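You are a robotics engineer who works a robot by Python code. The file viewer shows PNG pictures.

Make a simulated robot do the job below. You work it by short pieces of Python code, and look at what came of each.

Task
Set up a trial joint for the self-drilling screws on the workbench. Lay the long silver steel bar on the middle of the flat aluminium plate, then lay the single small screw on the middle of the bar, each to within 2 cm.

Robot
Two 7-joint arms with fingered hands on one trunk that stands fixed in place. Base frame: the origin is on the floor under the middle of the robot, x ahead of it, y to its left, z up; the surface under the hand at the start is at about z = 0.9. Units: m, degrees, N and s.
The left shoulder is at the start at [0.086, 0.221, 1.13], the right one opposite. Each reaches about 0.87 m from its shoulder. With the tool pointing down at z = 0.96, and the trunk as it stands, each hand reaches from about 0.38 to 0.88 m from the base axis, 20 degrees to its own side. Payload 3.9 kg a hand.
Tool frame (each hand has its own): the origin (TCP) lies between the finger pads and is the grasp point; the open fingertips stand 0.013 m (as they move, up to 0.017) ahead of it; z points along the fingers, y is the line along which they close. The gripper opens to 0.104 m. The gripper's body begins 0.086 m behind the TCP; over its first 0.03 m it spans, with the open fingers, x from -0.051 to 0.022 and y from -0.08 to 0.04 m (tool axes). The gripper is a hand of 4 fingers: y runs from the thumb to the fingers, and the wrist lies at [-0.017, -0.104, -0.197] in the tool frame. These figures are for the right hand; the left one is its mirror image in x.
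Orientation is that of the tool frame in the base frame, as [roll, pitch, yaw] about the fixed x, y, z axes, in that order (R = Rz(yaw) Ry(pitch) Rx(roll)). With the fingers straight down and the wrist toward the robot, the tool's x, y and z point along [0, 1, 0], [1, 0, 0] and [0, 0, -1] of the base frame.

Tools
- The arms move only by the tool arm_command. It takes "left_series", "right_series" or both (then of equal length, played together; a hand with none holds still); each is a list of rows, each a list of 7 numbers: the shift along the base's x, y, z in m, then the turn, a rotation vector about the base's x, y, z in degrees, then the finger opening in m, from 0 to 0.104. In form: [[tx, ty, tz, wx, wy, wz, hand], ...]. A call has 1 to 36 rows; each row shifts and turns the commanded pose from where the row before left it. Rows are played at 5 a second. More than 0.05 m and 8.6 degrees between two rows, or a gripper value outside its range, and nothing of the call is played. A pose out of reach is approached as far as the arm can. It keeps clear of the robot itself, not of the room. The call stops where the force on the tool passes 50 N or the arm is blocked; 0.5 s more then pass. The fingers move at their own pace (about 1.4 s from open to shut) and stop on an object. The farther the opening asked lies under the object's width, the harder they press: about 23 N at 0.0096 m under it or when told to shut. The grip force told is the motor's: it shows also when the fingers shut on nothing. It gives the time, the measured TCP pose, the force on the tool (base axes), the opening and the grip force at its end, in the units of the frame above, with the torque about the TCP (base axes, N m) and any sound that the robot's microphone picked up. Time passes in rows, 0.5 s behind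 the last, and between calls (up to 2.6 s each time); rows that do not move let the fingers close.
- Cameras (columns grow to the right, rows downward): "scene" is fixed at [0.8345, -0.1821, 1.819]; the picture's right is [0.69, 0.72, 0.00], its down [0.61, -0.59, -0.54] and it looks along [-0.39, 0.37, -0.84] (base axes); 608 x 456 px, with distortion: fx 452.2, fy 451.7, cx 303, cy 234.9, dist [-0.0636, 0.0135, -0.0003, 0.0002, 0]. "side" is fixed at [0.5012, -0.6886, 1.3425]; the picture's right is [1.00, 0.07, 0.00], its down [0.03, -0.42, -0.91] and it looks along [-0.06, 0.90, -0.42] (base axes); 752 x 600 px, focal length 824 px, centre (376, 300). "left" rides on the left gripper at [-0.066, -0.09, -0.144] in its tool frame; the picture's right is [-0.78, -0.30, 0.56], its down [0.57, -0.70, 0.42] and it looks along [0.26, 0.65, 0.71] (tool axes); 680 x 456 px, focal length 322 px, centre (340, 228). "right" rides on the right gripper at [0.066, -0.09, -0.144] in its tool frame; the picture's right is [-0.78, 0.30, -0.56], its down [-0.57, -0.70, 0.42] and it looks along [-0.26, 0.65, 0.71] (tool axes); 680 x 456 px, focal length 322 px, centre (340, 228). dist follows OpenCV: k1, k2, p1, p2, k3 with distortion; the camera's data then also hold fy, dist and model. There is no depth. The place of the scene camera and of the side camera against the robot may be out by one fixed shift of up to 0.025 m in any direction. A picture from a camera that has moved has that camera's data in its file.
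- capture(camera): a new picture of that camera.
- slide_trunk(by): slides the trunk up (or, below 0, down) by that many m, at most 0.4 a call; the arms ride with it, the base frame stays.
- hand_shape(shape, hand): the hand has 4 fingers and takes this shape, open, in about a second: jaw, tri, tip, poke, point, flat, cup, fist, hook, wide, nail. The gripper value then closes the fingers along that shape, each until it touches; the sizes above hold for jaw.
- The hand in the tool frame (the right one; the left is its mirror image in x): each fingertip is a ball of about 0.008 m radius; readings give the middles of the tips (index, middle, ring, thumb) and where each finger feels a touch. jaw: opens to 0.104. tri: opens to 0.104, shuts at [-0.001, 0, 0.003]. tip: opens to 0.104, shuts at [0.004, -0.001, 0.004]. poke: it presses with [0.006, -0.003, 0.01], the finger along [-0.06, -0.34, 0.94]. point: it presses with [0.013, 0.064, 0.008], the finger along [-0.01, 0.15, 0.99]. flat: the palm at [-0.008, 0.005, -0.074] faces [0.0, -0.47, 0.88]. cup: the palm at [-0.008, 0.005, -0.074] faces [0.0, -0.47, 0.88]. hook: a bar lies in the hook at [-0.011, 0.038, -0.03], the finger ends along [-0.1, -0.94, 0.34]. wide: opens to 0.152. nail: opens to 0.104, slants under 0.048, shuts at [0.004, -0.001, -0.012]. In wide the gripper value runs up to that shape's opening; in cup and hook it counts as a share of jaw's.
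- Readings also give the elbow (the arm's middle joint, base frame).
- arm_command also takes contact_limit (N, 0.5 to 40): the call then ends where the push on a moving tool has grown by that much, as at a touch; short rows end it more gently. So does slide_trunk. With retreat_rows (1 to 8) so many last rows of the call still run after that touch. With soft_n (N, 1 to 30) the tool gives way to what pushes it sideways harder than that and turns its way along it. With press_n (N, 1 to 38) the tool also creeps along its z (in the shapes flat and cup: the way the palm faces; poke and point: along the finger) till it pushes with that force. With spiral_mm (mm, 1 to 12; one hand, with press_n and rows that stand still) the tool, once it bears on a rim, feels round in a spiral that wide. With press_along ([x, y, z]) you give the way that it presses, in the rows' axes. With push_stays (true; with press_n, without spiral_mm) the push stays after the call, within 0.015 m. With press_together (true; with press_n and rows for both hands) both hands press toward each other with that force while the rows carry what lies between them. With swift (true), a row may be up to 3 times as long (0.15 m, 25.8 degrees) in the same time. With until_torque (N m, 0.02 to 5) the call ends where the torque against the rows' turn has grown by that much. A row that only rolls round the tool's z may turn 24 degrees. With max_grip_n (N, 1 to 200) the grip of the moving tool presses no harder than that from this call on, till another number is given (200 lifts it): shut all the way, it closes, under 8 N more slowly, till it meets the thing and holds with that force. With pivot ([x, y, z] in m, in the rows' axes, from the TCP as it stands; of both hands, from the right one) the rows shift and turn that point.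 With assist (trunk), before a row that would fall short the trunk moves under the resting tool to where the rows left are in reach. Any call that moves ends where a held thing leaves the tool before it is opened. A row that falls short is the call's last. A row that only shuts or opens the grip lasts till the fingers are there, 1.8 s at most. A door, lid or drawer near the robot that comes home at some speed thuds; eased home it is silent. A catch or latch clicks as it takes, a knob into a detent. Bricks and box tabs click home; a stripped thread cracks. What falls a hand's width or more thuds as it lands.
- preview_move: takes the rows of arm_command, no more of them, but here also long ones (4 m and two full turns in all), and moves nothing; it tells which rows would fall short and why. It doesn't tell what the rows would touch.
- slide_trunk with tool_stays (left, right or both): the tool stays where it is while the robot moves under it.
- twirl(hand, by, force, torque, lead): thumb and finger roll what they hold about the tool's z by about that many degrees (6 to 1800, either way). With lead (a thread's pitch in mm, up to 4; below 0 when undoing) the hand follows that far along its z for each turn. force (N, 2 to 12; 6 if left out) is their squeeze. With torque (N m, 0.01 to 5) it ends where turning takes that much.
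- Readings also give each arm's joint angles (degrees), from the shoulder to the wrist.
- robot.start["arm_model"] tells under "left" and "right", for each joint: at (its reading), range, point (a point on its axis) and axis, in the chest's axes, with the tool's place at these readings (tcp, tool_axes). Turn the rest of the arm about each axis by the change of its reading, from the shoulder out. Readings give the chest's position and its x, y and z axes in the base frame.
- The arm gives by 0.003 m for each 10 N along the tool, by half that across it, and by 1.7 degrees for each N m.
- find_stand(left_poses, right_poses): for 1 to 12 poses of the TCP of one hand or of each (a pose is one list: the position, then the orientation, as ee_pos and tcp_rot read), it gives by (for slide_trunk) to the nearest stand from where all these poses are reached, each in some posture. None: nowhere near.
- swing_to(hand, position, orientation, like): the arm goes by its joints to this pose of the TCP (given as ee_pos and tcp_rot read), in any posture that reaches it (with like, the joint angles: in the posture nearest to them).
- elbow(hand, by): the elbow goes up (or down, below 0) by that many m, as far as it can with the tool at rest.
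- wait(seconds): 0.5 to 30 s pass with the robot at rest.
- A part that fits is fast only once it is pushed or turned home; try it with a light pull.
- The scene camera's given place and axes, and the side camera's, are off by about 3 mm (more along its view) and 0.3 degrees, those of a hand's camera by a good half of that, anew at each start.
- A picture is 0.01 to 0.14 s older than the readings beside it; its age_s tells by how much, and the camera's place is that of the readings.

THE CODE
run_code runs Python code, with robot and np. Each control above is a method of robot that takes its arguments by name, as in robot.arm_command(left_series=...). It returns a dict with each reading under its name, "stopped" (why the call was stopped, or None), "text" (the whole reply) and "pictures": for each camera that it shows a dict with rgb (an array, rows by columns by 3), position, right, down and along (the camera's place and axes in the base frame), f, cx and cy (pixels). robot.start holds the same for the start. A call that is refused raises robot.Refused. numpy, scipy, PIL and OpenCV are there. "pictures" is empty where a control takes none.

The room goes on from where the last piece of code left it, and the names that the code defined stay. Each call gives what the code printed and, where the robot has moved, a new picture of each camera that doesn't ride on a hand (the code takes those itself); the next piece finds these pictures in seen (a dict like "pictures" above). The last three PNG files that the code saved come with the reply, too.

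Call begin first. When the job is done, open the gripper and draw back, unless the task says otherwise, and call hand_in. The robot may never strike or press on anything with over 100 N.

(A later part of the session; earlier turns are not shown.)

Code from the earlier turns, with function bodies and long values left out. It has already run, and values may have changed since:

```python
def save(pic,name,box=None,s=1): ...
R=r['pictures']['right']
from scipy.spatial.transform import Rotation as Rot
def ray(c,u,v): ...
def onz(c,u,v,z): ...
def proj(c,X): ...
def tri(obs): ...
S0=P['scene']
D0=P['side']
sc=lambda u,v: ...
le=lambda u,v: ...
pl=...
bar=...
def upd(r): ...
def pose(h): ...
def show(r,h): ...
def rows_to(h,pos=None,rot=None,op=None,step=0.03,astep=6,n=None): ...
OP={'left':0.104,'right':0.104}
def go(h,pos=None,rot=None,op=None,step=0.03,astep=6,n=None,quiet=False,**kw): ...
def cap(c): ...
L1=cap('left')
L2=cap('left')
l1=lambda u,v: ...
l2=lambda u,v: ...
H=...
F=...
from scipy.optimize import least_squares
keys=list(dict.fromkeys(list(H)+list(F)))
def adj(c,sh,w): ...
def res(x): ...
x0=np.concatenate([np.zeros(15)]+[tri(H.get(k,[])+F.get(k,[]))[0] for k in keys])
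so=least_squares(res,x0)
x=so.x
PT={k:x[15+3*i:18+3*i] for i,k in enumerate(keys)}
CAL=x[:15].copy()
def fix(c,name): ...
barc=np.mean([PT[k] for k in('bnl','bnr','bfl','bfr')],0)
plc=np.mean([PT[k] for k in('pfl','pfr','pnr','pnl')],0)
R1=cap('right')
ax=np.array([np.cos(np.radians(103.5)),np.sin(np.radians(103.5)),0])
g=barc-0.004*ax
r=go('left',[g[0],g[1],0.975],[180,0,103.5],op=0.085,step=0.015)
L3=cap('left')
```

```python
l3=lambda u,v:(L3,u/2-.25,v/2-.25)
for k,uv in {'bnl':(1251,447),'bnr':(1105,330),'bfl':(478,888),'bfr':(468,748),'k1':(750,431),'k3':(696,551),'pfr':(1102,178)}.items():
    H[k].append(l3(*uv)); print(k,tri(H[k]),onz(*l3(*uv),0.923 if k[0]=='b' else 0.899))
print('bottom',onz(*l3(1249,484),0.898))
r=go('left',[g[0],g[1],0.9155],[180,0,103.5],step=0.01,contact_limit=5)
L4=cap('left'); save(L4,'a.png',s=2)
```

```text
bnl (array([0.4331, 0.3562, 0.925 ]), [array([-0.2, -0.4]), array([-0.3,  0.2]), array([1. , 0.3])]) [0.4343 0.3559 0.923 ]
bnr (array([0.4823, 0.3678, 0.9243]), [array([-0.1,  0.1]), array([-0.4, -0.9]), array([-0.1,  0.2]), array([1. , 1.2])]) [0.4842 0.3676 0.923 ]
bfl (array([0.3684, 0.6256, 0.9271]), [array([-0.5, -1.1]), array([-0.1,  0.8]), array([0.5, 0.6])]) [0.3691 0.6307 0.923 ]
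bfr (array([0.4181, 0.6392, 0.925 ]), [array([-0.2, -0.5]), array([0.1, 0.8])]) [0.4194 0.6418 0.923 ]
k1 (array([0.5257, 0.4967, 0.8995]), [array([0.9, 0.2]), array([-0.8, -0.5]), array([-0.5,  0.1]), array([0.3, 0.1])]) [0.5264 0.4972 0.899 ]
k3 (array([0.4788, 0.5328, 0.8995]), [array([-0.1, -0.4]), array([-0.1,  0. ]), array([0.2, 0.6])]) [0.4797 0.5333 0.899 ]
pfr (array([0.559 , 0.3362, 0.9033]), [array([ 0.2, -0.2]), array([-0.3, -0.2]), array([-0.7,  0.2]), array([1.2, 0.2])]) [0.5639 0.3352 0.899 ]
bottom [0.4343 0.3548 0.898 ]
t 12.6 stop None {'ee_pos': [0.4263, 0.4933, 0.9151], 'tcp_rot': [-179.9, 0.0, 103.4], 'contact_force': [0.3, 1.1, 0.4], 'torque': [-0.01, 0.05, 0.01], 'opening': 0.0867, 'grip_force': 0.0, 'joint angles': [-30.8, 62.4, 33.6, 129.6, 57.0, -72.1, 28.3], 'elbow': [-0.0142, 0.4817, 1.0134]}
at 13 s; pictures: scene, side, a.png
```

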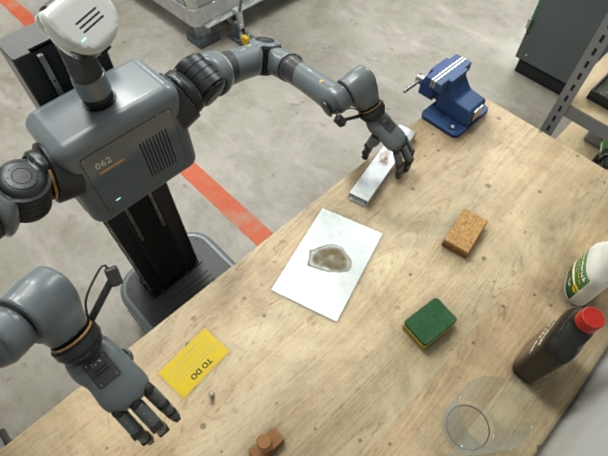

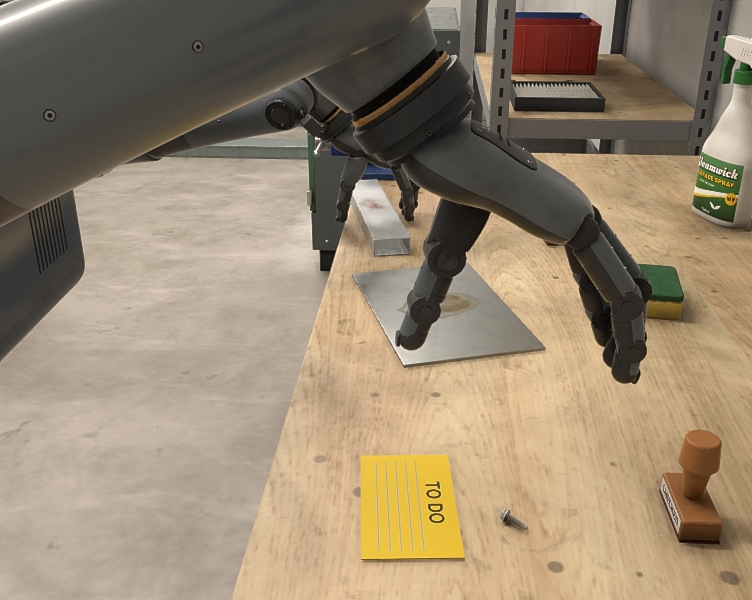

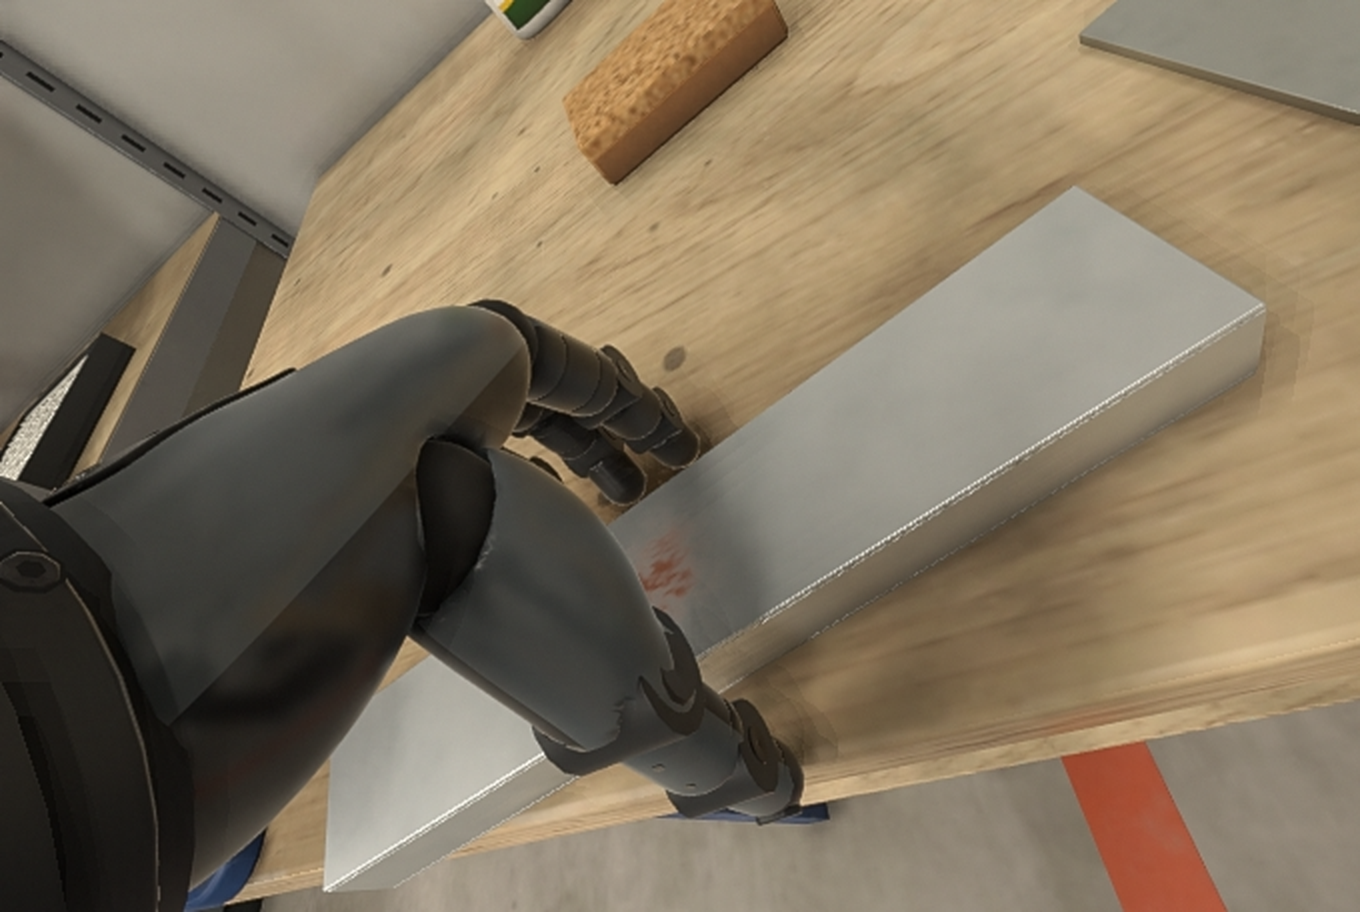

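```python
r=go('left',[g[0],g[1],0.9165],[180,0,103.5],op=0.06,n=2)
OP['left']=0.03
r=upd(robot.arm_command(left_series=[[0,0,0,0,0,0,0.05]]+[[0,0,0,0,0,0,0.03]]*3)); print(r['text'])
r=upd(robot.arm_command(left_series=[[0,0,0.004,0,0,0,0.03]]*4+[[0,0,0,0,0,0,0.03]]*3)); print(r['text'])
L5=cap('left'); save(L5,'a.png',s=2)
```

```text
t 13.5 stop None {'ee_pos': [0.4292, 0.4942, 0.918], 'tcp_rot': [180.0, 0.0, 103.4], 'contact_force': [0.1, -0.6, -0.6], 'torque': [0.02, 0.02, -0.02], 'opening': 0.0666, 'grip_force': 0.1, 'joint angles': [-30.6, 62.6, 33.7, 129.4, 57.2, -72.2, 28.2], 'elbow': [-0.015, 0.4833, 1.0155]}
time_s: 15.8
left_ee_pos: [0.4291, 0.4946, 0.9177]
left_tcp_rot: [-179.9, 0.1, 103.4]
left_contact_force: [-0.5, -1.2, 0.1]
left_mean force: [-0.32, -0.46, 0.11]
left_torque: [-0.04, 0.03, 0.0]
left_opening: 0.0426
left_grip_force: 23.0
left_shape: jaw
left_fingertips: [[-0.01, 0.03, 0.0043], [0.0104, 0.0308, 0.0045], [0.0316, 0.0306, 0.0005], [0.0003, -0.0321, 0.0025]]
left_touch: [[-0.0095, 0.0254, 0.004], [0.0111, 0.025, 0.0042], [0.0326, 0.0252, -0.0005], [0.0001, -0.0276, 0.0026]]
left_joint angles: [-30.5, 62.6, 33.7, 129.3, 57.3, -72.2, 28.1]
left_elbow: [-0.015, 0.4833, 1.0155]
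right_ee_pos: [0.56, -0.2595, 1.1008]
right_tcp_rot: [-180.0, 0.0, 90.0]
right_contact_force: [0.7, 0.2, 0.1]
right_mean force: [-0.07, 0.05, 0.12]
right_torque: [0.0, -0.04, 0.02]
right_opening: 0.1038
right_grip_force: 0.1
right_shape: jaw
right_fingertips: [[0.0114, 0.0594, 0.0031], [-0.0105, 0.0597, 0.0045], [-0.0351, 0.0601, -0.0004], [-0.0001, -0.0602, 0.0008]]
right_joint angles: [71.5, 89.3, -44.9, 101.3, -93.9, 77.8, -147.9]
right_elbow: [0.2, -0.4803, 1.1948]
left joints allow a turn about the tool's z of: [200.0, -130.0]
trunk travel left (down, up): [-0.571, 0.369]
chest position: [0.0008, -0.001, 1.1169]
chest axes: [[1.0, 0.0001, -0.0002], [-0.0001, 1.0, -0.0002], [0.0002, 0.0002, 1.0]]
time_s: 17.7
left_ee_pos: [0.4274, 0.4945, 0.9334]
left_tcp_rot: [180.0, 0.0, 103.4]
left_contact_force: [0.5, 0.0, -6.0]
left_mean force: [0.15, -0.18, -5.89]
left_torque: [0.0, -0.04, 0.0]
left_opening: 0.0426
left_grip_force: 22.9
left_shape: jaw
left_fingertips: [[-0.01, 0.03, 0.0043], [0.0104, 0.0308, 0.0045], [0.0316, 0.0306, 0.0005], [0.0003, -0.0321, 0.0025]]
left_touch: [[-0.0096, 0.0247, 0.0039], [0.0113, 0.0244, 0.0043], [0.0321, 0.0247, -0.0002], [0.0001, -0.0269, 0.0041]]
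left_joint angles: [-29.7, 63.6, 35.9, 129.6, 59.3, -74.4, 28.2]
left_elbow: [-0.0099, 0.4835, 1.0184]
right_ee_pos: [0.5606, -0.2589, 1.1001]
right_tcp_rot: [-179.9, 0.0, 90.0]
right_contact_force: [0.5, -0.5, -0.9]
right_mean force: [-0.24, -0.25, 0.01]
right_torque: [0.04, -0.02, 0.01]
right_opening: 0.1038
right_grip_force: 0.2
right_shape: jaw
right_fingertips: [[0.0114, 0.0594, 0.0031], [-0.0105, 0.0597, 0.0045], [-0.0351, 0.0601, -0.0004], [-0.0001, -0.0602, 0.0008]]
right_joint angles: [71.5, 89.3, -44.9, 101.3, -93.9, 77.8, -147.9]
right_elbow: [0.2, -0.4803, 1.1948]
left joints allow a turn about the tool's z of: [200.0, -130.0]
trunk travel left (down, up): [-0.571, 0.369]
chest position: [0.001, 0.0006, 1.1173]
chest axes: [[1.0, 0.0, -0.0007], [0.0, 1.0, -0.0007], [0.0007, 0.0007, 1.0]]
at 18 s; pictures: scene, side, a.png
```

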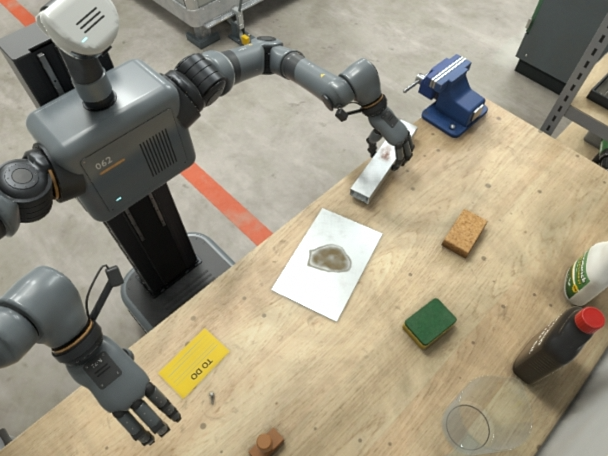

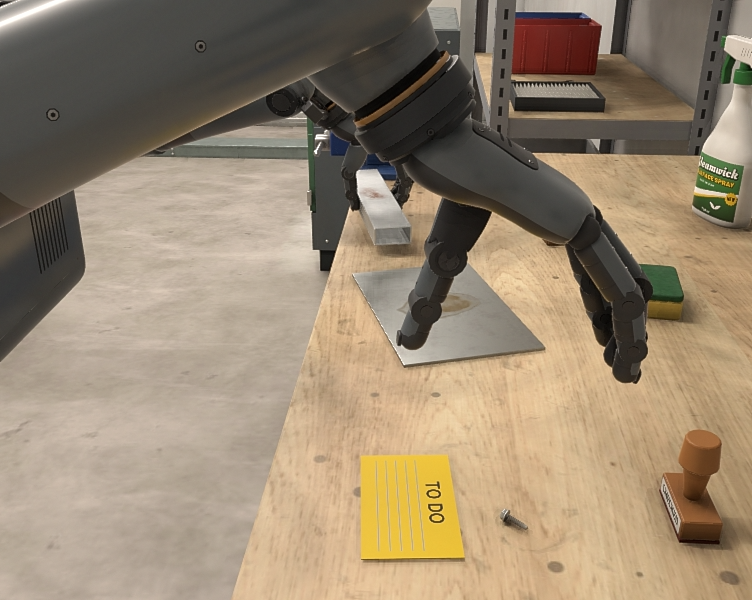

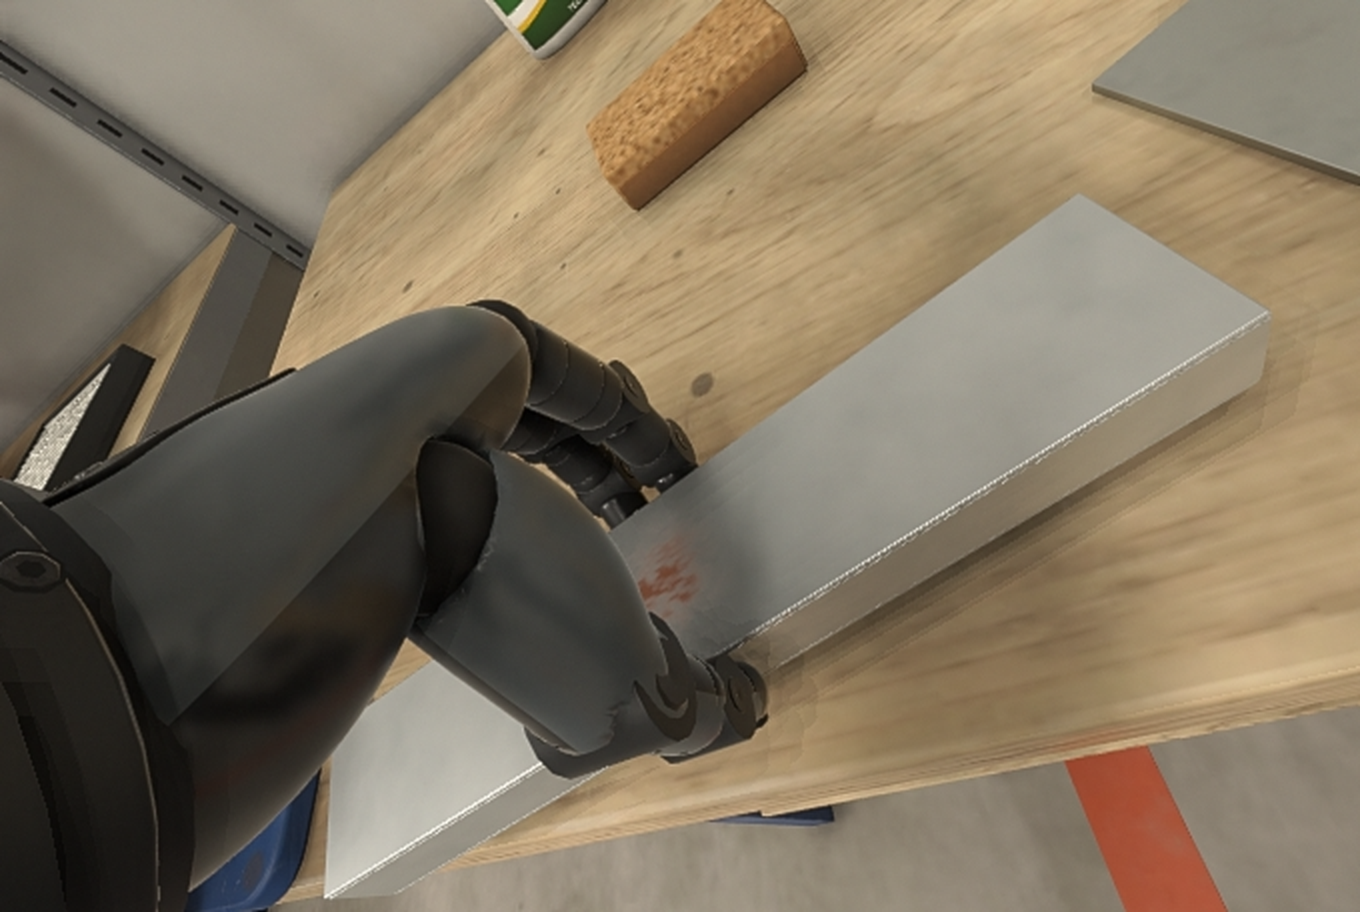

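```python
def bar_in_hand(c,uvs,z):
    p,Rr=pose('left'); pts=[onz(c,u/2-.25,v/2-.25,z) for u,v in uvs]
    return [Rr.inv().apply(q-p) for q in pts]
q=bar_in_hand(L5,[(1270,312),(1080,194),(325,897)],0.9405); print(q,(q[1]+q[2])/2)
off=(q[1]+q[2])/2
p,_=pose('left')
go('left',[p[0],p[1],0.98],None,step=0.012)
Rt=Rot.from_euler('xyz',[180,0,107.9],degrees=True)
tgt=plc-Rt.apply(off); print(tgt)
print(robot.preview_move(left_series=rows_to('left',[tgt[0],tgt[1],0.98],Rt,0.03,n=5)+[[0,0,-0.06,0,0,0,0.03]])['text'])
```

```text
[array([-0.1357, -0.0246, -0.0071]), array([-0.1355,  0.0264, -0.0071]), array([ 0.1468, -0.0243, -0.0071])] [ 0.0056  0.001  -0.0071]
t 19.0 stop None {'ee_pos': [0.428, 0.4963, 0.9808], 'tcp_rot': [180.0, 0.0, 103.4], 'contact_force': [-1.0, 0.0, -5.2], 'torque': [-0.02, -0.01, 0.03], 'opening': 0.0426, 'grip_force': 22.6, 'joint angles': [-27.0, 66.4, 41.6, 129.3, 65.0, -80.4, 28.3], 'elbow': [0.0012, 0.4915, 1.0306]}
[0.5263 0.185  0.8921]
every row is in reach
left fingertips at the last pose, as now bent (base frame): [[0.558, 0.184, 0.915], [0.552, 0.203, 0.915], [0.545, 0.223, 0.918], [0.496, 0.173, 0.916]]
at 19 s; pictures: scene, side
```

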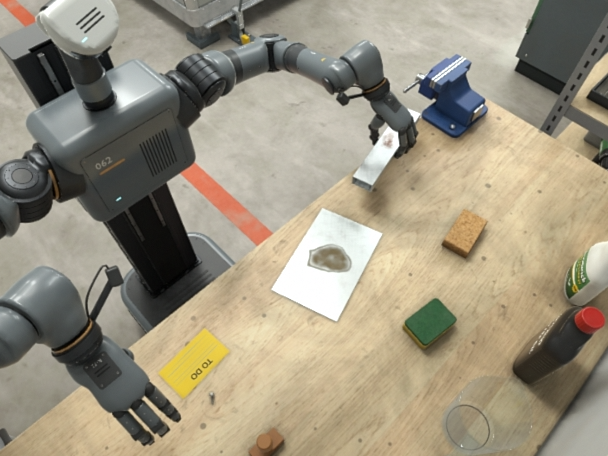

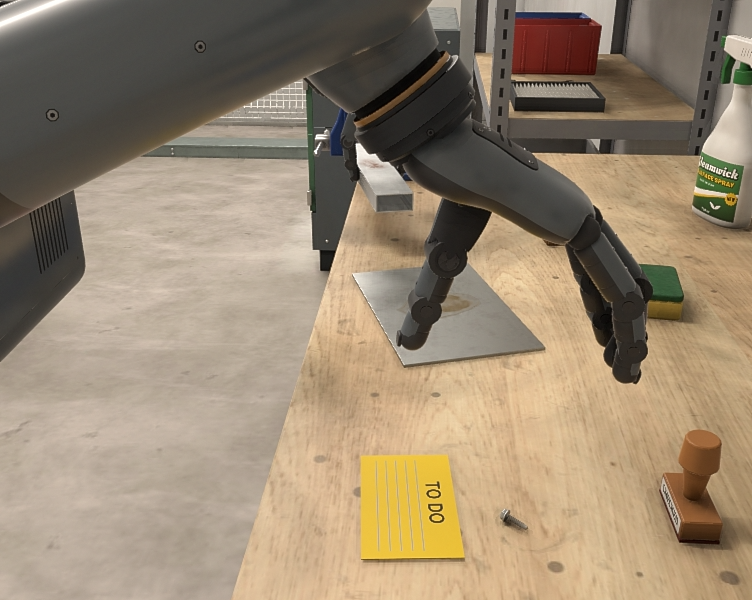

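```python
go('left',[tgt[0],tgt[1],0.98],Rt,step=0.018)
r=go('left',[tgt[0],tgt[1],0.937],Rt,step=0.008)
L6=cap('left'); save(L6,'a.png',s=2)
S=fix(cap('scene'),'scene'); save(S,'b.png',(250,170,410,340),6)
```

```text
t 23.2 stop None {'ee_pos': [0.526, 0.1821, 0.9805], 'tcp_rot': [-180.0, -0.2, 108.0], 'contact_force': [0.3, 0.7, -6.1], 'torque': [-0.07, -0.01, 0.0], 'opening': 0.0424, 'grip_force': 22.6, 'joint angles': [49.1, 67.9, -41.4, 134.8, 49.4, -99.4, 84.2], 'elbow': [0.2476, 0.4563, 1.0795]}
t 24.9 stop None {'ee_pos': [0.5251, 0.1864, 0.937], 'tcp_rot': [-180.0, -0.1, 108.0], 'contact_force': [0.0, -0.4, -7.0], 'torque': [-0.03, -0.02, 0.01], 'opening': 0.0424, 'grip_force': 22.9, 'joint angles': [44.2, 67.9, -45.1, 134.7, 42.7, -94.9, 85.2], 'elbow': [0.2366, 0.4585, 1.0632]}
at 25 s; pictures: scene, side, a.png, b.png
```

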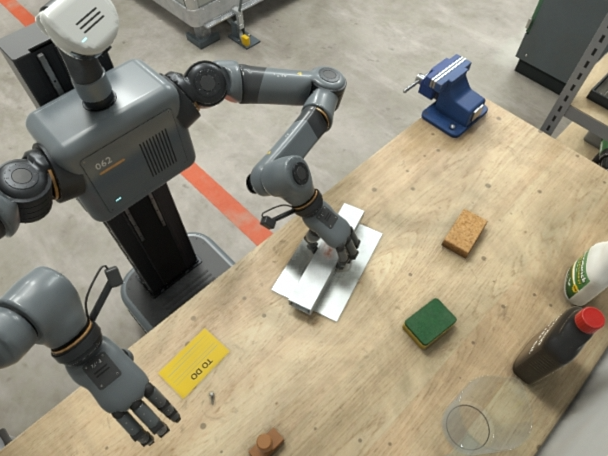

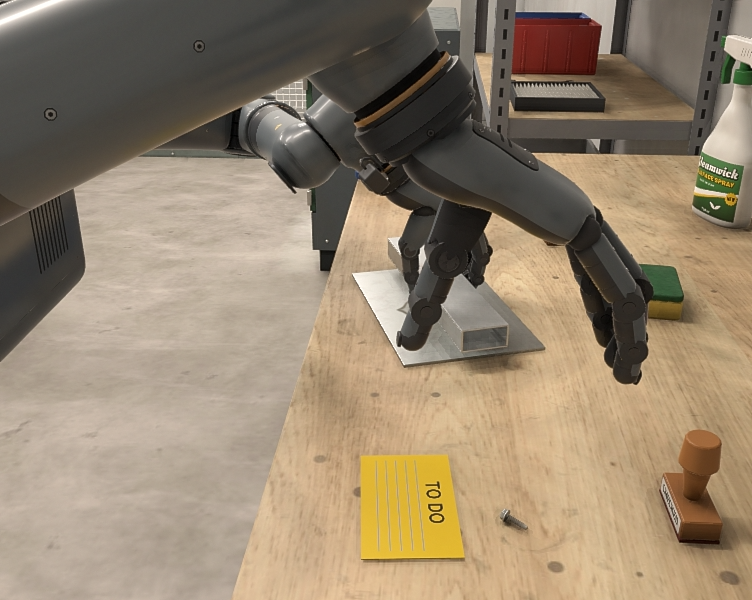

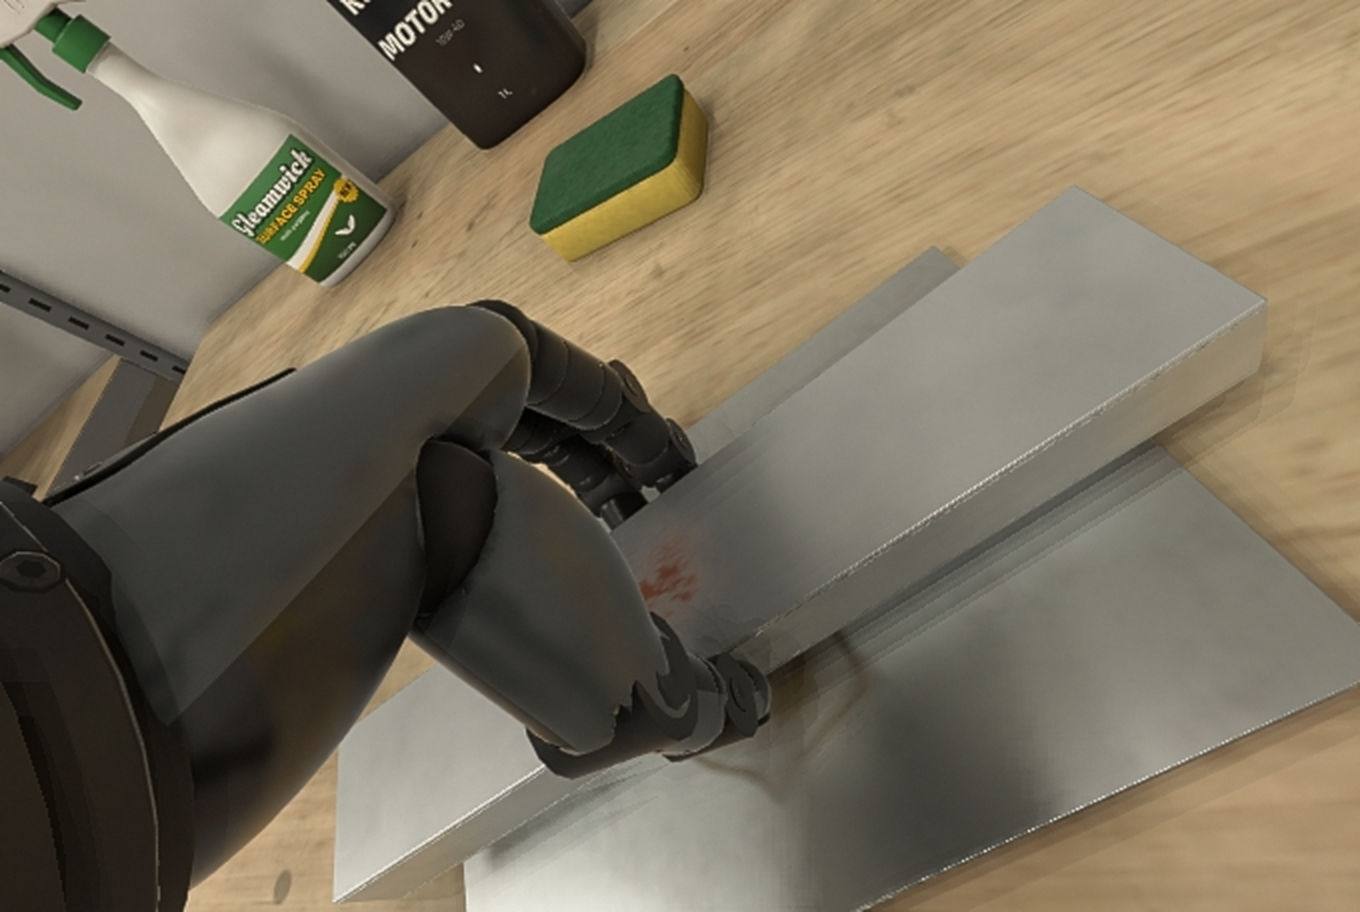

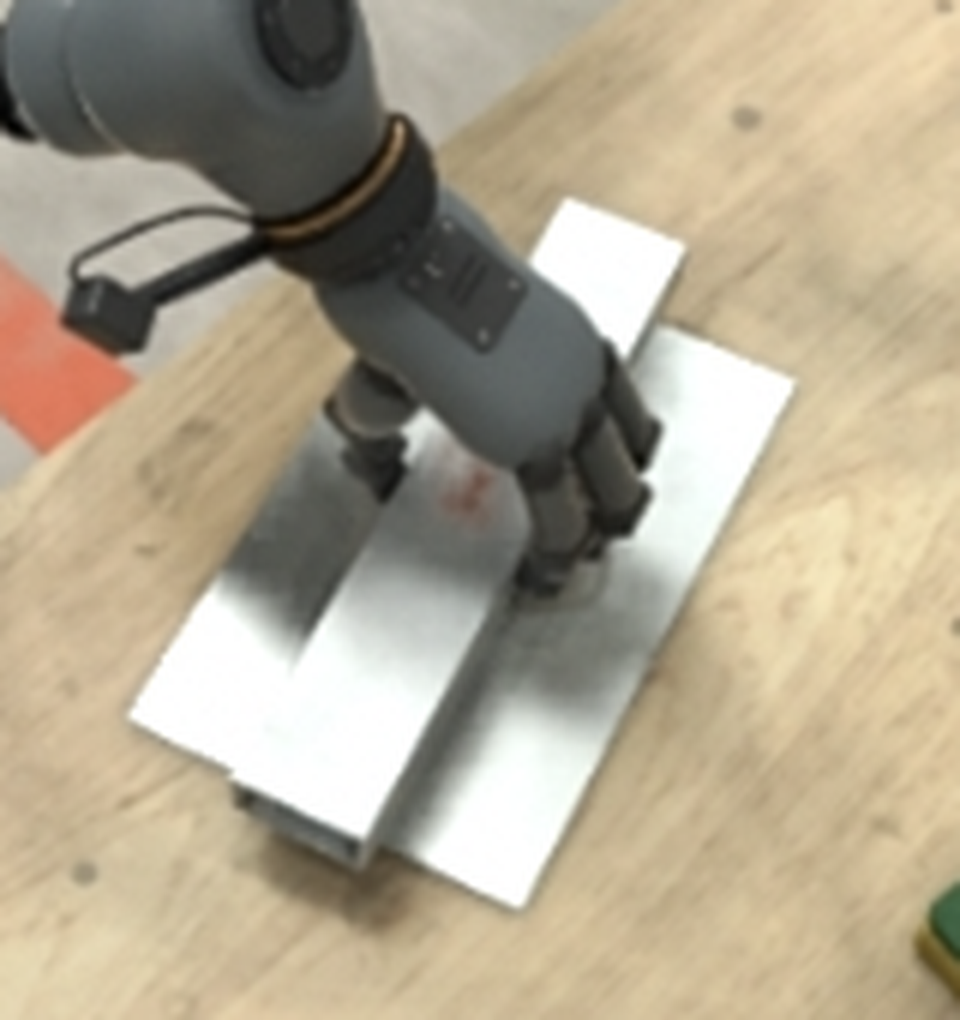

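```python
print(onz(L6,934/2,246/2,0.903))
r=go('left',[tgt[0],tgt[1],0.917],Rt,step=0.002,contact_limit=6)
r=upd(robot.wait(seconds=0.6)); show(r,'left'); print(r['left_mean force'])
L7=cap('left'); save(L7,'a.png',s=1.5)
```

```text
[0.6377 0.0989 0.903 ]
t 27.8 stop stopped in row 11 (left hand): the force on the tool changed by as much as was asked; the commanded pose now lies on the row's line, as far along as the tool got {'ee_pos': [0.5284, 0.1863, 0.9217], 'tcp_rot': [-180.0, -0.2, 108.0], 'contact_force': [0.2, 0.4, -3.2], 'torque': [0.01, -0.02, 0.0], 'opening': 0.0419, 'grip_force': 22.8, 'joint angles': [42.8, 67.2, -47.4, 133.7, 39.7, -93.1, 85.6], 'elbow': [0.2369, 0.4597, 1.0605]}
t 28.4 stop None {'ee_pos': [0.5266, 0.1841, 0.9199], 'tcp_rot': [-180.0, -0.2, 107.9], 'contact_force': [0.5, -0.4, -4.3], 'torque': [0.0, 0.01, 0.01], 'opening': 0.0419, 'grip_force': 22.9, 'joint angles': [42.6, 67.3, -47.3, 134.0, 39.7, -93.1, 85.7], 'elbow': [0.2369, 0.4597, 1.0605]}
[0.09, -0.2, -4.02]
at 28 s; pictures: scene, side, a.png
```

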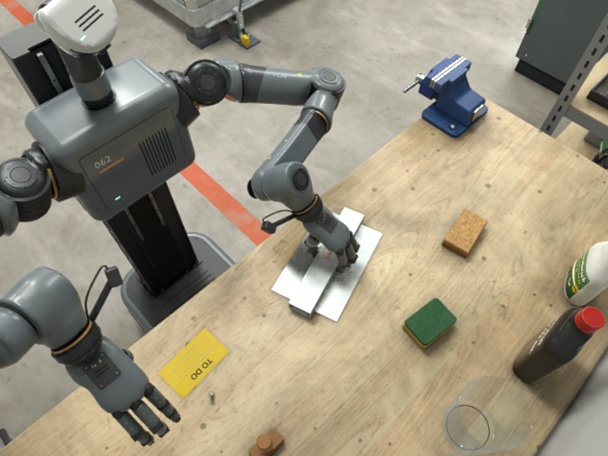

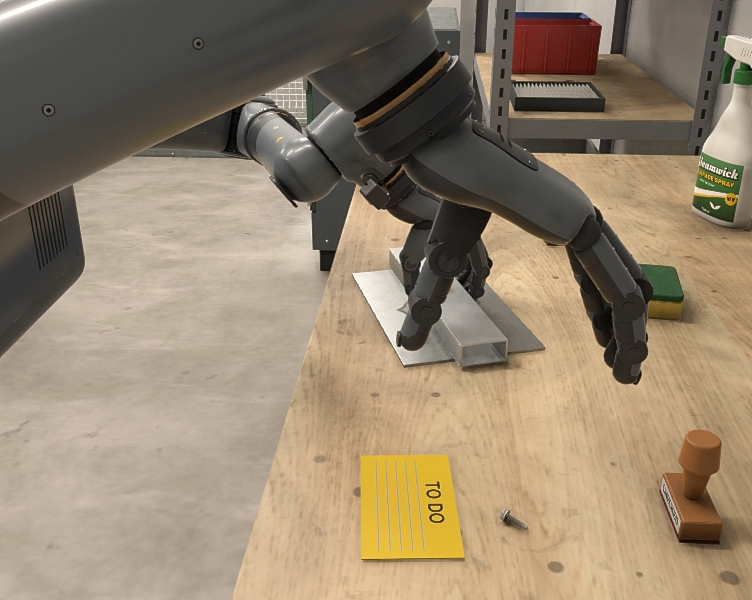

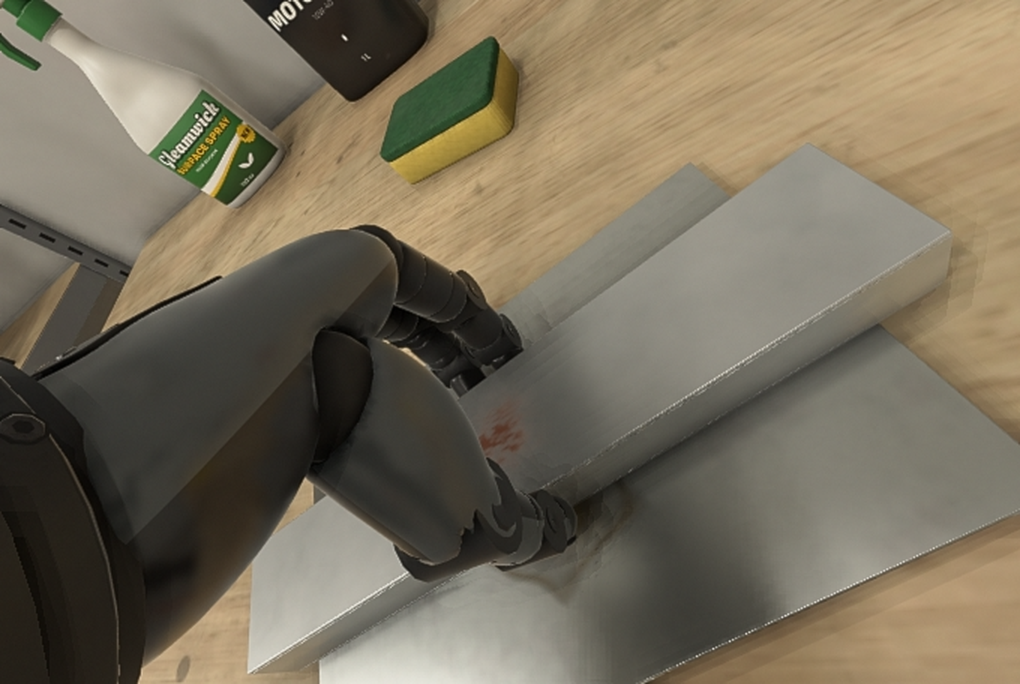

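```python
r=upd(robot.arm_command(left_series=[[0,0,-0.0005,0,0,0,0.03]]*2+[[0,0,0,0,0,0,0.03]]*3)); show(r,'left'); print(r['left_mean force'])
r=upd(robot.arm_command(left_series=[[0,0,0,0,0,0,o] for o in(0.04,0.048,0.055,0.065,0.08,0.08)])); OP['left']=0.08; show(r,'left')
r=upd(robot.arm_command(left_series=[[0,0,0.008,0,0,0,0.08]]*4+[[0,0,0.02,0,0,0,0.08]]*5)); show(r,'left')
r=go('left',[0.46,0.30,1.12],[180,0,100])
L8=cap('left'); save(L8,'a.png',s=2)
r=go('left',[0.44,0.44,1.22],[180,0,95])
L9=cap('left'); save(L9,'b.png',s=2)
```

```text
t 29.4 stop None {'ee_pos': [0.5268, 0.1839, 0.9196], 'tcp_rot': [179.9, 0.4, 107.7], 'contact_force': [-0.3, 1.0, -1.7], 'torque': [0.03, 0.11, -0.06], 'opening': 0.0421, 'grip_force': 23.0, 'joint angles': [42.3, 67.4, -47.1, 134.0, 39.5, -92.6, 85.7], 'elbow': [0.2318, 0.46, 1.0574]}
[-0.14, 0.95, -2.7]
t 31.8 stop None {'ee_pos': [0.5277, 0.1849, 0.9186], 'tcp_rot': [179.8, 0.4, 107.8], 'contact_force': [0.3, 0.1, -1.3], 'torque': [0.0, -0.01, -0.01], 'opening': 0.0804, 'grip_force': 0.0, 'joint angles': [42.2, 67.4, -47.3, 133.9, 39.2, -92.4, 85.8], 'elbow': [0.2352, 0.4599, 1.0588]}
t 34.1 stop None {'ee_pos': [0.5269, 0.1847, 1.0515], 'tcp_rot': [179.8, 0.3, 107.8], 'contact_force': [0.2, 0.1, -0.2], 'torque': [-0.01, -0.01, 0.02], 'opening': 0.0805, 'grip_force': 0.1, 'joint angles': [56.6, 68.8, -35.9, 132.7, 59.3, -104.2, 81.9], 'elbow': [0.2623, 0.4517, 1.113]}
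t 35.6 stop None {'ee_pos': [0.4606, 0.3003, 1.1216], 'tcp_rot': [179.9, 0.0, 99.7], 'contact_force': [-1.3, 0.5, 0.5], 'torque': [0.01, 0.0, 0.01], 'opening': 0.0805, 'grip_force': 0.1, 'joint angles': [20.0, 88.2, 15.6, 136.6, 81.8, -96.4, 58.9], 'elbow': [0.1322, 0.5055, 1.1355]}
t 37.3 stop None {'ee_pos': [0.4396, 0.4407, 1.2191], 'tcp_rot': [-179.7, -0.2, 95.6], 'contact_force': [-0.2, -0.3, 0.1], 'torque': [0.03, 0.0, 0.0], 'opening': 0.0805, 'grip_force': 0.1, 'joint angles': [13.8, 90.1, 36.8, 112.3, 90.2, -104.8, 29.7], 'elbow': [0.1141, 0.5082, 1.1503]}
at 37 s; pictures: scene, side, a.png, b.png
```

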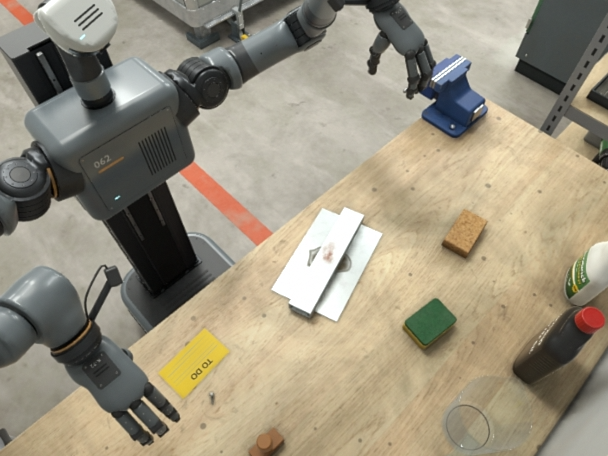

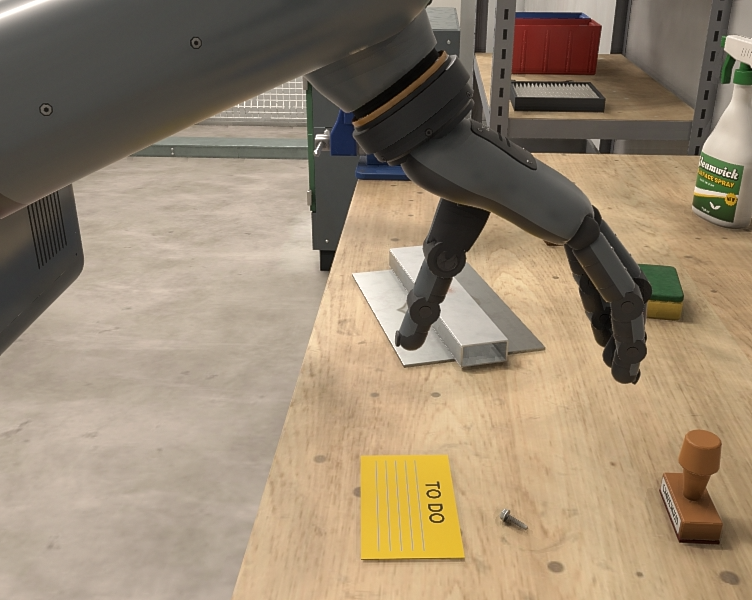

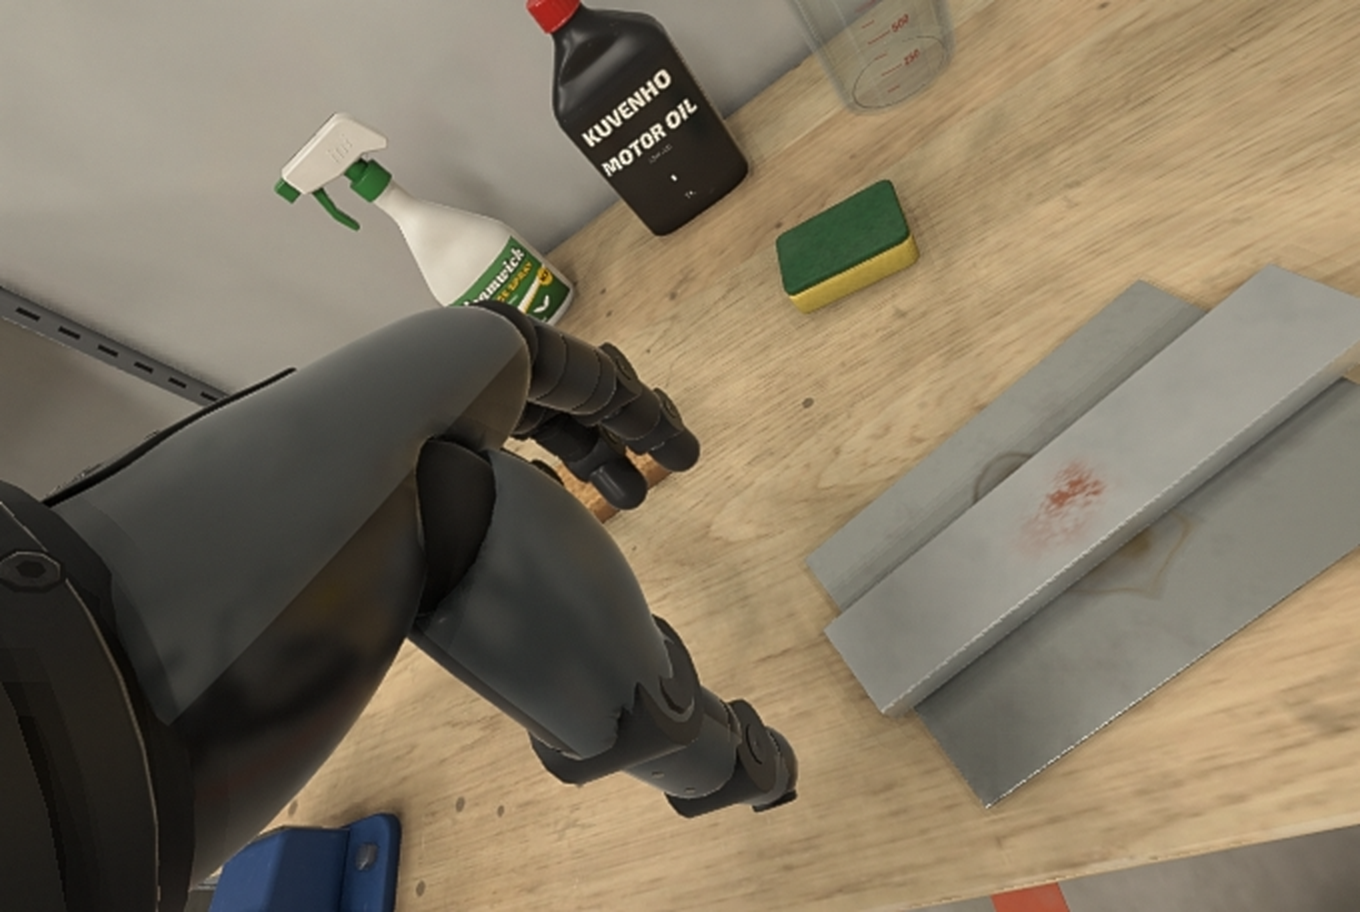

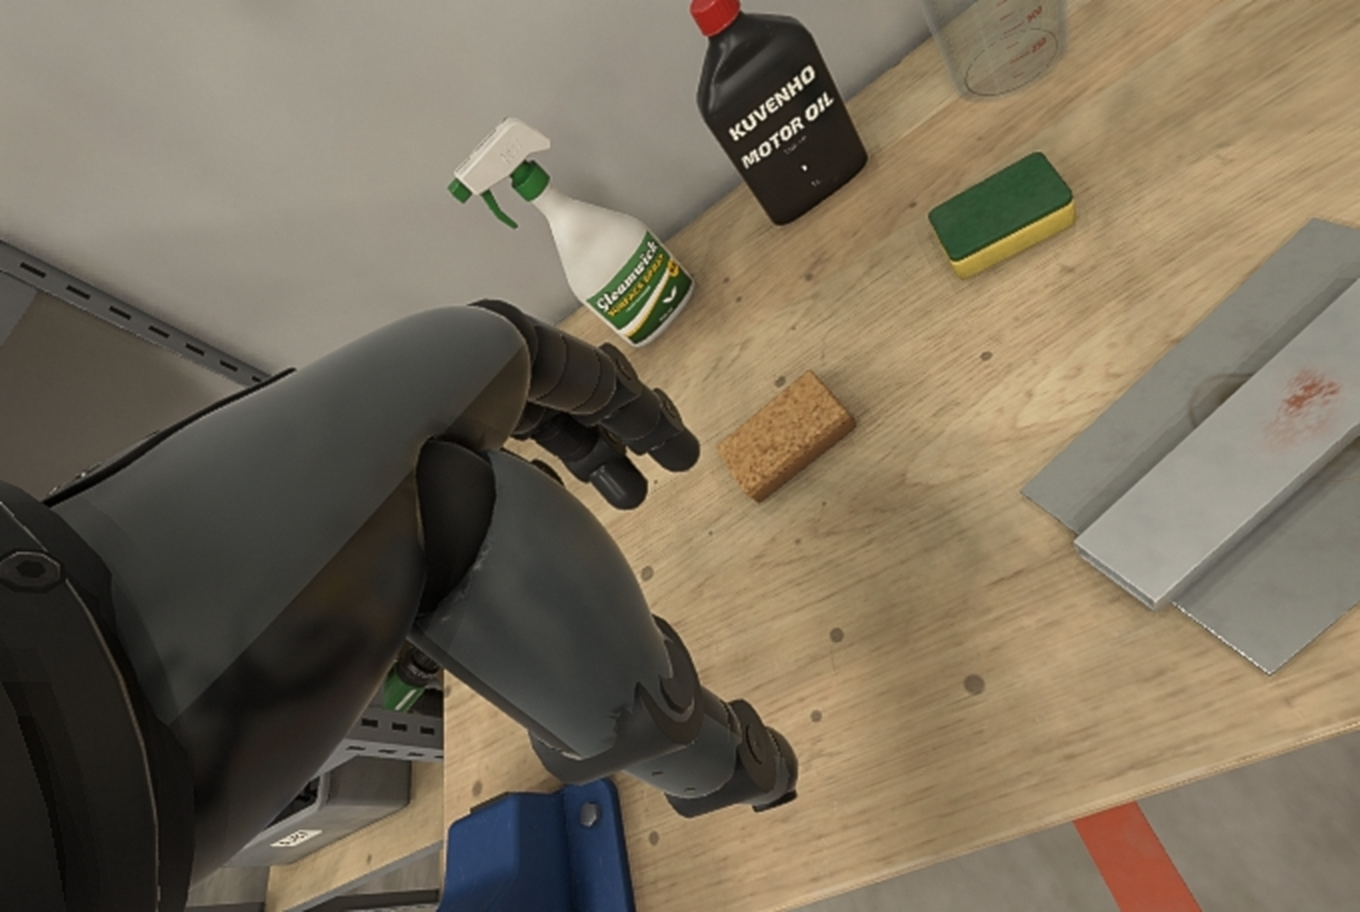

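```python
h=lambda c,u,v,z:onz(c,u/2-.25,v/2-.25,z)
b=[h(L8,1272,264,0.928),h(L8,885,713,0.928),h(L8,824,631,0.928)]; p_=[h(L8,1139,280,0.903),h(L8,988,806,0.903),h(L8,805,560,0.903)]
print(b,(b[0]+b[1])/2); print(p_,(p_[0]+p_[1])/2)
BC=(b[0]+b[1])/2
print('screw head',h(R1,341,595,0.905),'tip',h(R1,381,583,0.901))
D=fix(D0,'side'); print(onz(D,470+33,480+34,0.905),onz(D,470+57.5,480+48,0.901))
r=upd(robot.hand_shape(shape='nail',hand='right')); print(r['text'])
r=go('right',[0.57,-0.21,1.01],[180,0,130],op=0.022,step=0.02)
r=upd(robot.wait(seconds=1)); print(r['right_fingertips'],r['right_opening'])
R2=cap('right'); save(R2,'a.png',s=2)
```

```text
[array([0.5928, 0.0637, 0.928 ]), array([0.4559, 0.3122, 0.928 ]), array([0.5049, 0.3298, 0.928 ])] [0.5243 0.1879 0.928 ]
[array([0.637 , 0.0997, 0.903 ]), array([0.41  , 0.2869, 0.903 ]), array([0.5607, 0.3362, 0.903 ])] [0.5235 0.1933 0.903 ]
screw head [ 0.5749 -0.1871  0.905 ] tip [ 0.5905 -0.1988  0.901 ]
[ 0.5736 -0.1911  0.905 ] [ 0.5918 -0.2014  0.901 ]
time_s: 38.2
left_ee_pos: [0.4404, 0.4397, 1.2185]
left_tcp_rot: [-179.6, -0.1, 95.6]
left_contact_force: [0.7, -0.1, 0.0]
left_torque: [0.01, 0.0, 0.03]
left_opening: 0.0805
left_grip_force: 0.1
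left_shape: jaw
left_fingertips: [[-0.0114, 0.0475, 0.0041], [0.011, 0.0471, 0.0034], [0.0342, 0.048, 0.0005], [0.0004, -0.049, 0.0027]]
left_joint angles: [13.9, 90.2, 36.8, 112.5, 90.2, -104.8, 29.8]
left_elbow: [0.1141, 0.5082, 1.1503]
right_ee_pos: [0.5591, -0.2596, 1.1002]
right_tcp_rot: [-180.0, 0.0, 90.0]
right_contact_force: [-0.7, 0.9, 0.3]
right_torque: [-0.01, 0.0, 0.02]
right_opening: 0.0986
right_grip_force: 0.0
right_shape: nail
right_fingertips: [[0.0121, 0.0581, 0.0023], [-0.0109, -0.0032, -0.0437], [-0.0297, -0.0074, -0.0483], [-0.0001, -0.0602, 0.0008]]
right_joint angles: [70.9, 89.6, -45.0, 101.8, -94.0, 77.1, -147.7]
right_elbow: [0.1995, -0.4818, 1.2028]
trunk travel left (down, up): [-0.574, 0.366]
chest position: [0.0008, -0.0002, 1.1223]
chest axes: [[1.0, 0.0, -0.0001], [0.0, 1.0, -0.0001], [0.0001, 0.0001, 1.0]]
t 39.9 stop None {'ee_pos': [0.5659, -0.2272, 1.0416], 'tcp_rot': [179.8, -0.2, 113.6], 'contact_force': [-0.7, 0.3, -0.1], 'torque': [-0.06, 0.0, 0.02], 'opening': 0.0258, 'grip_force': 3.2, 'joint angles': [50.9, 78.8, -27.0, 99.5, -92.6, 73.9, -172.5], 'elbow': [0.2213, -0.4788, 1.1209]}
[[0.0083, 0.0174, -0.011], [-0.0114, -0.0039, -0.0452], [-0.03, -0.0073, -0.0535], [0.0007, -0.0207, -0.0132]] 0.0223
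at 41 s; pictures: scene, side, a.png
```

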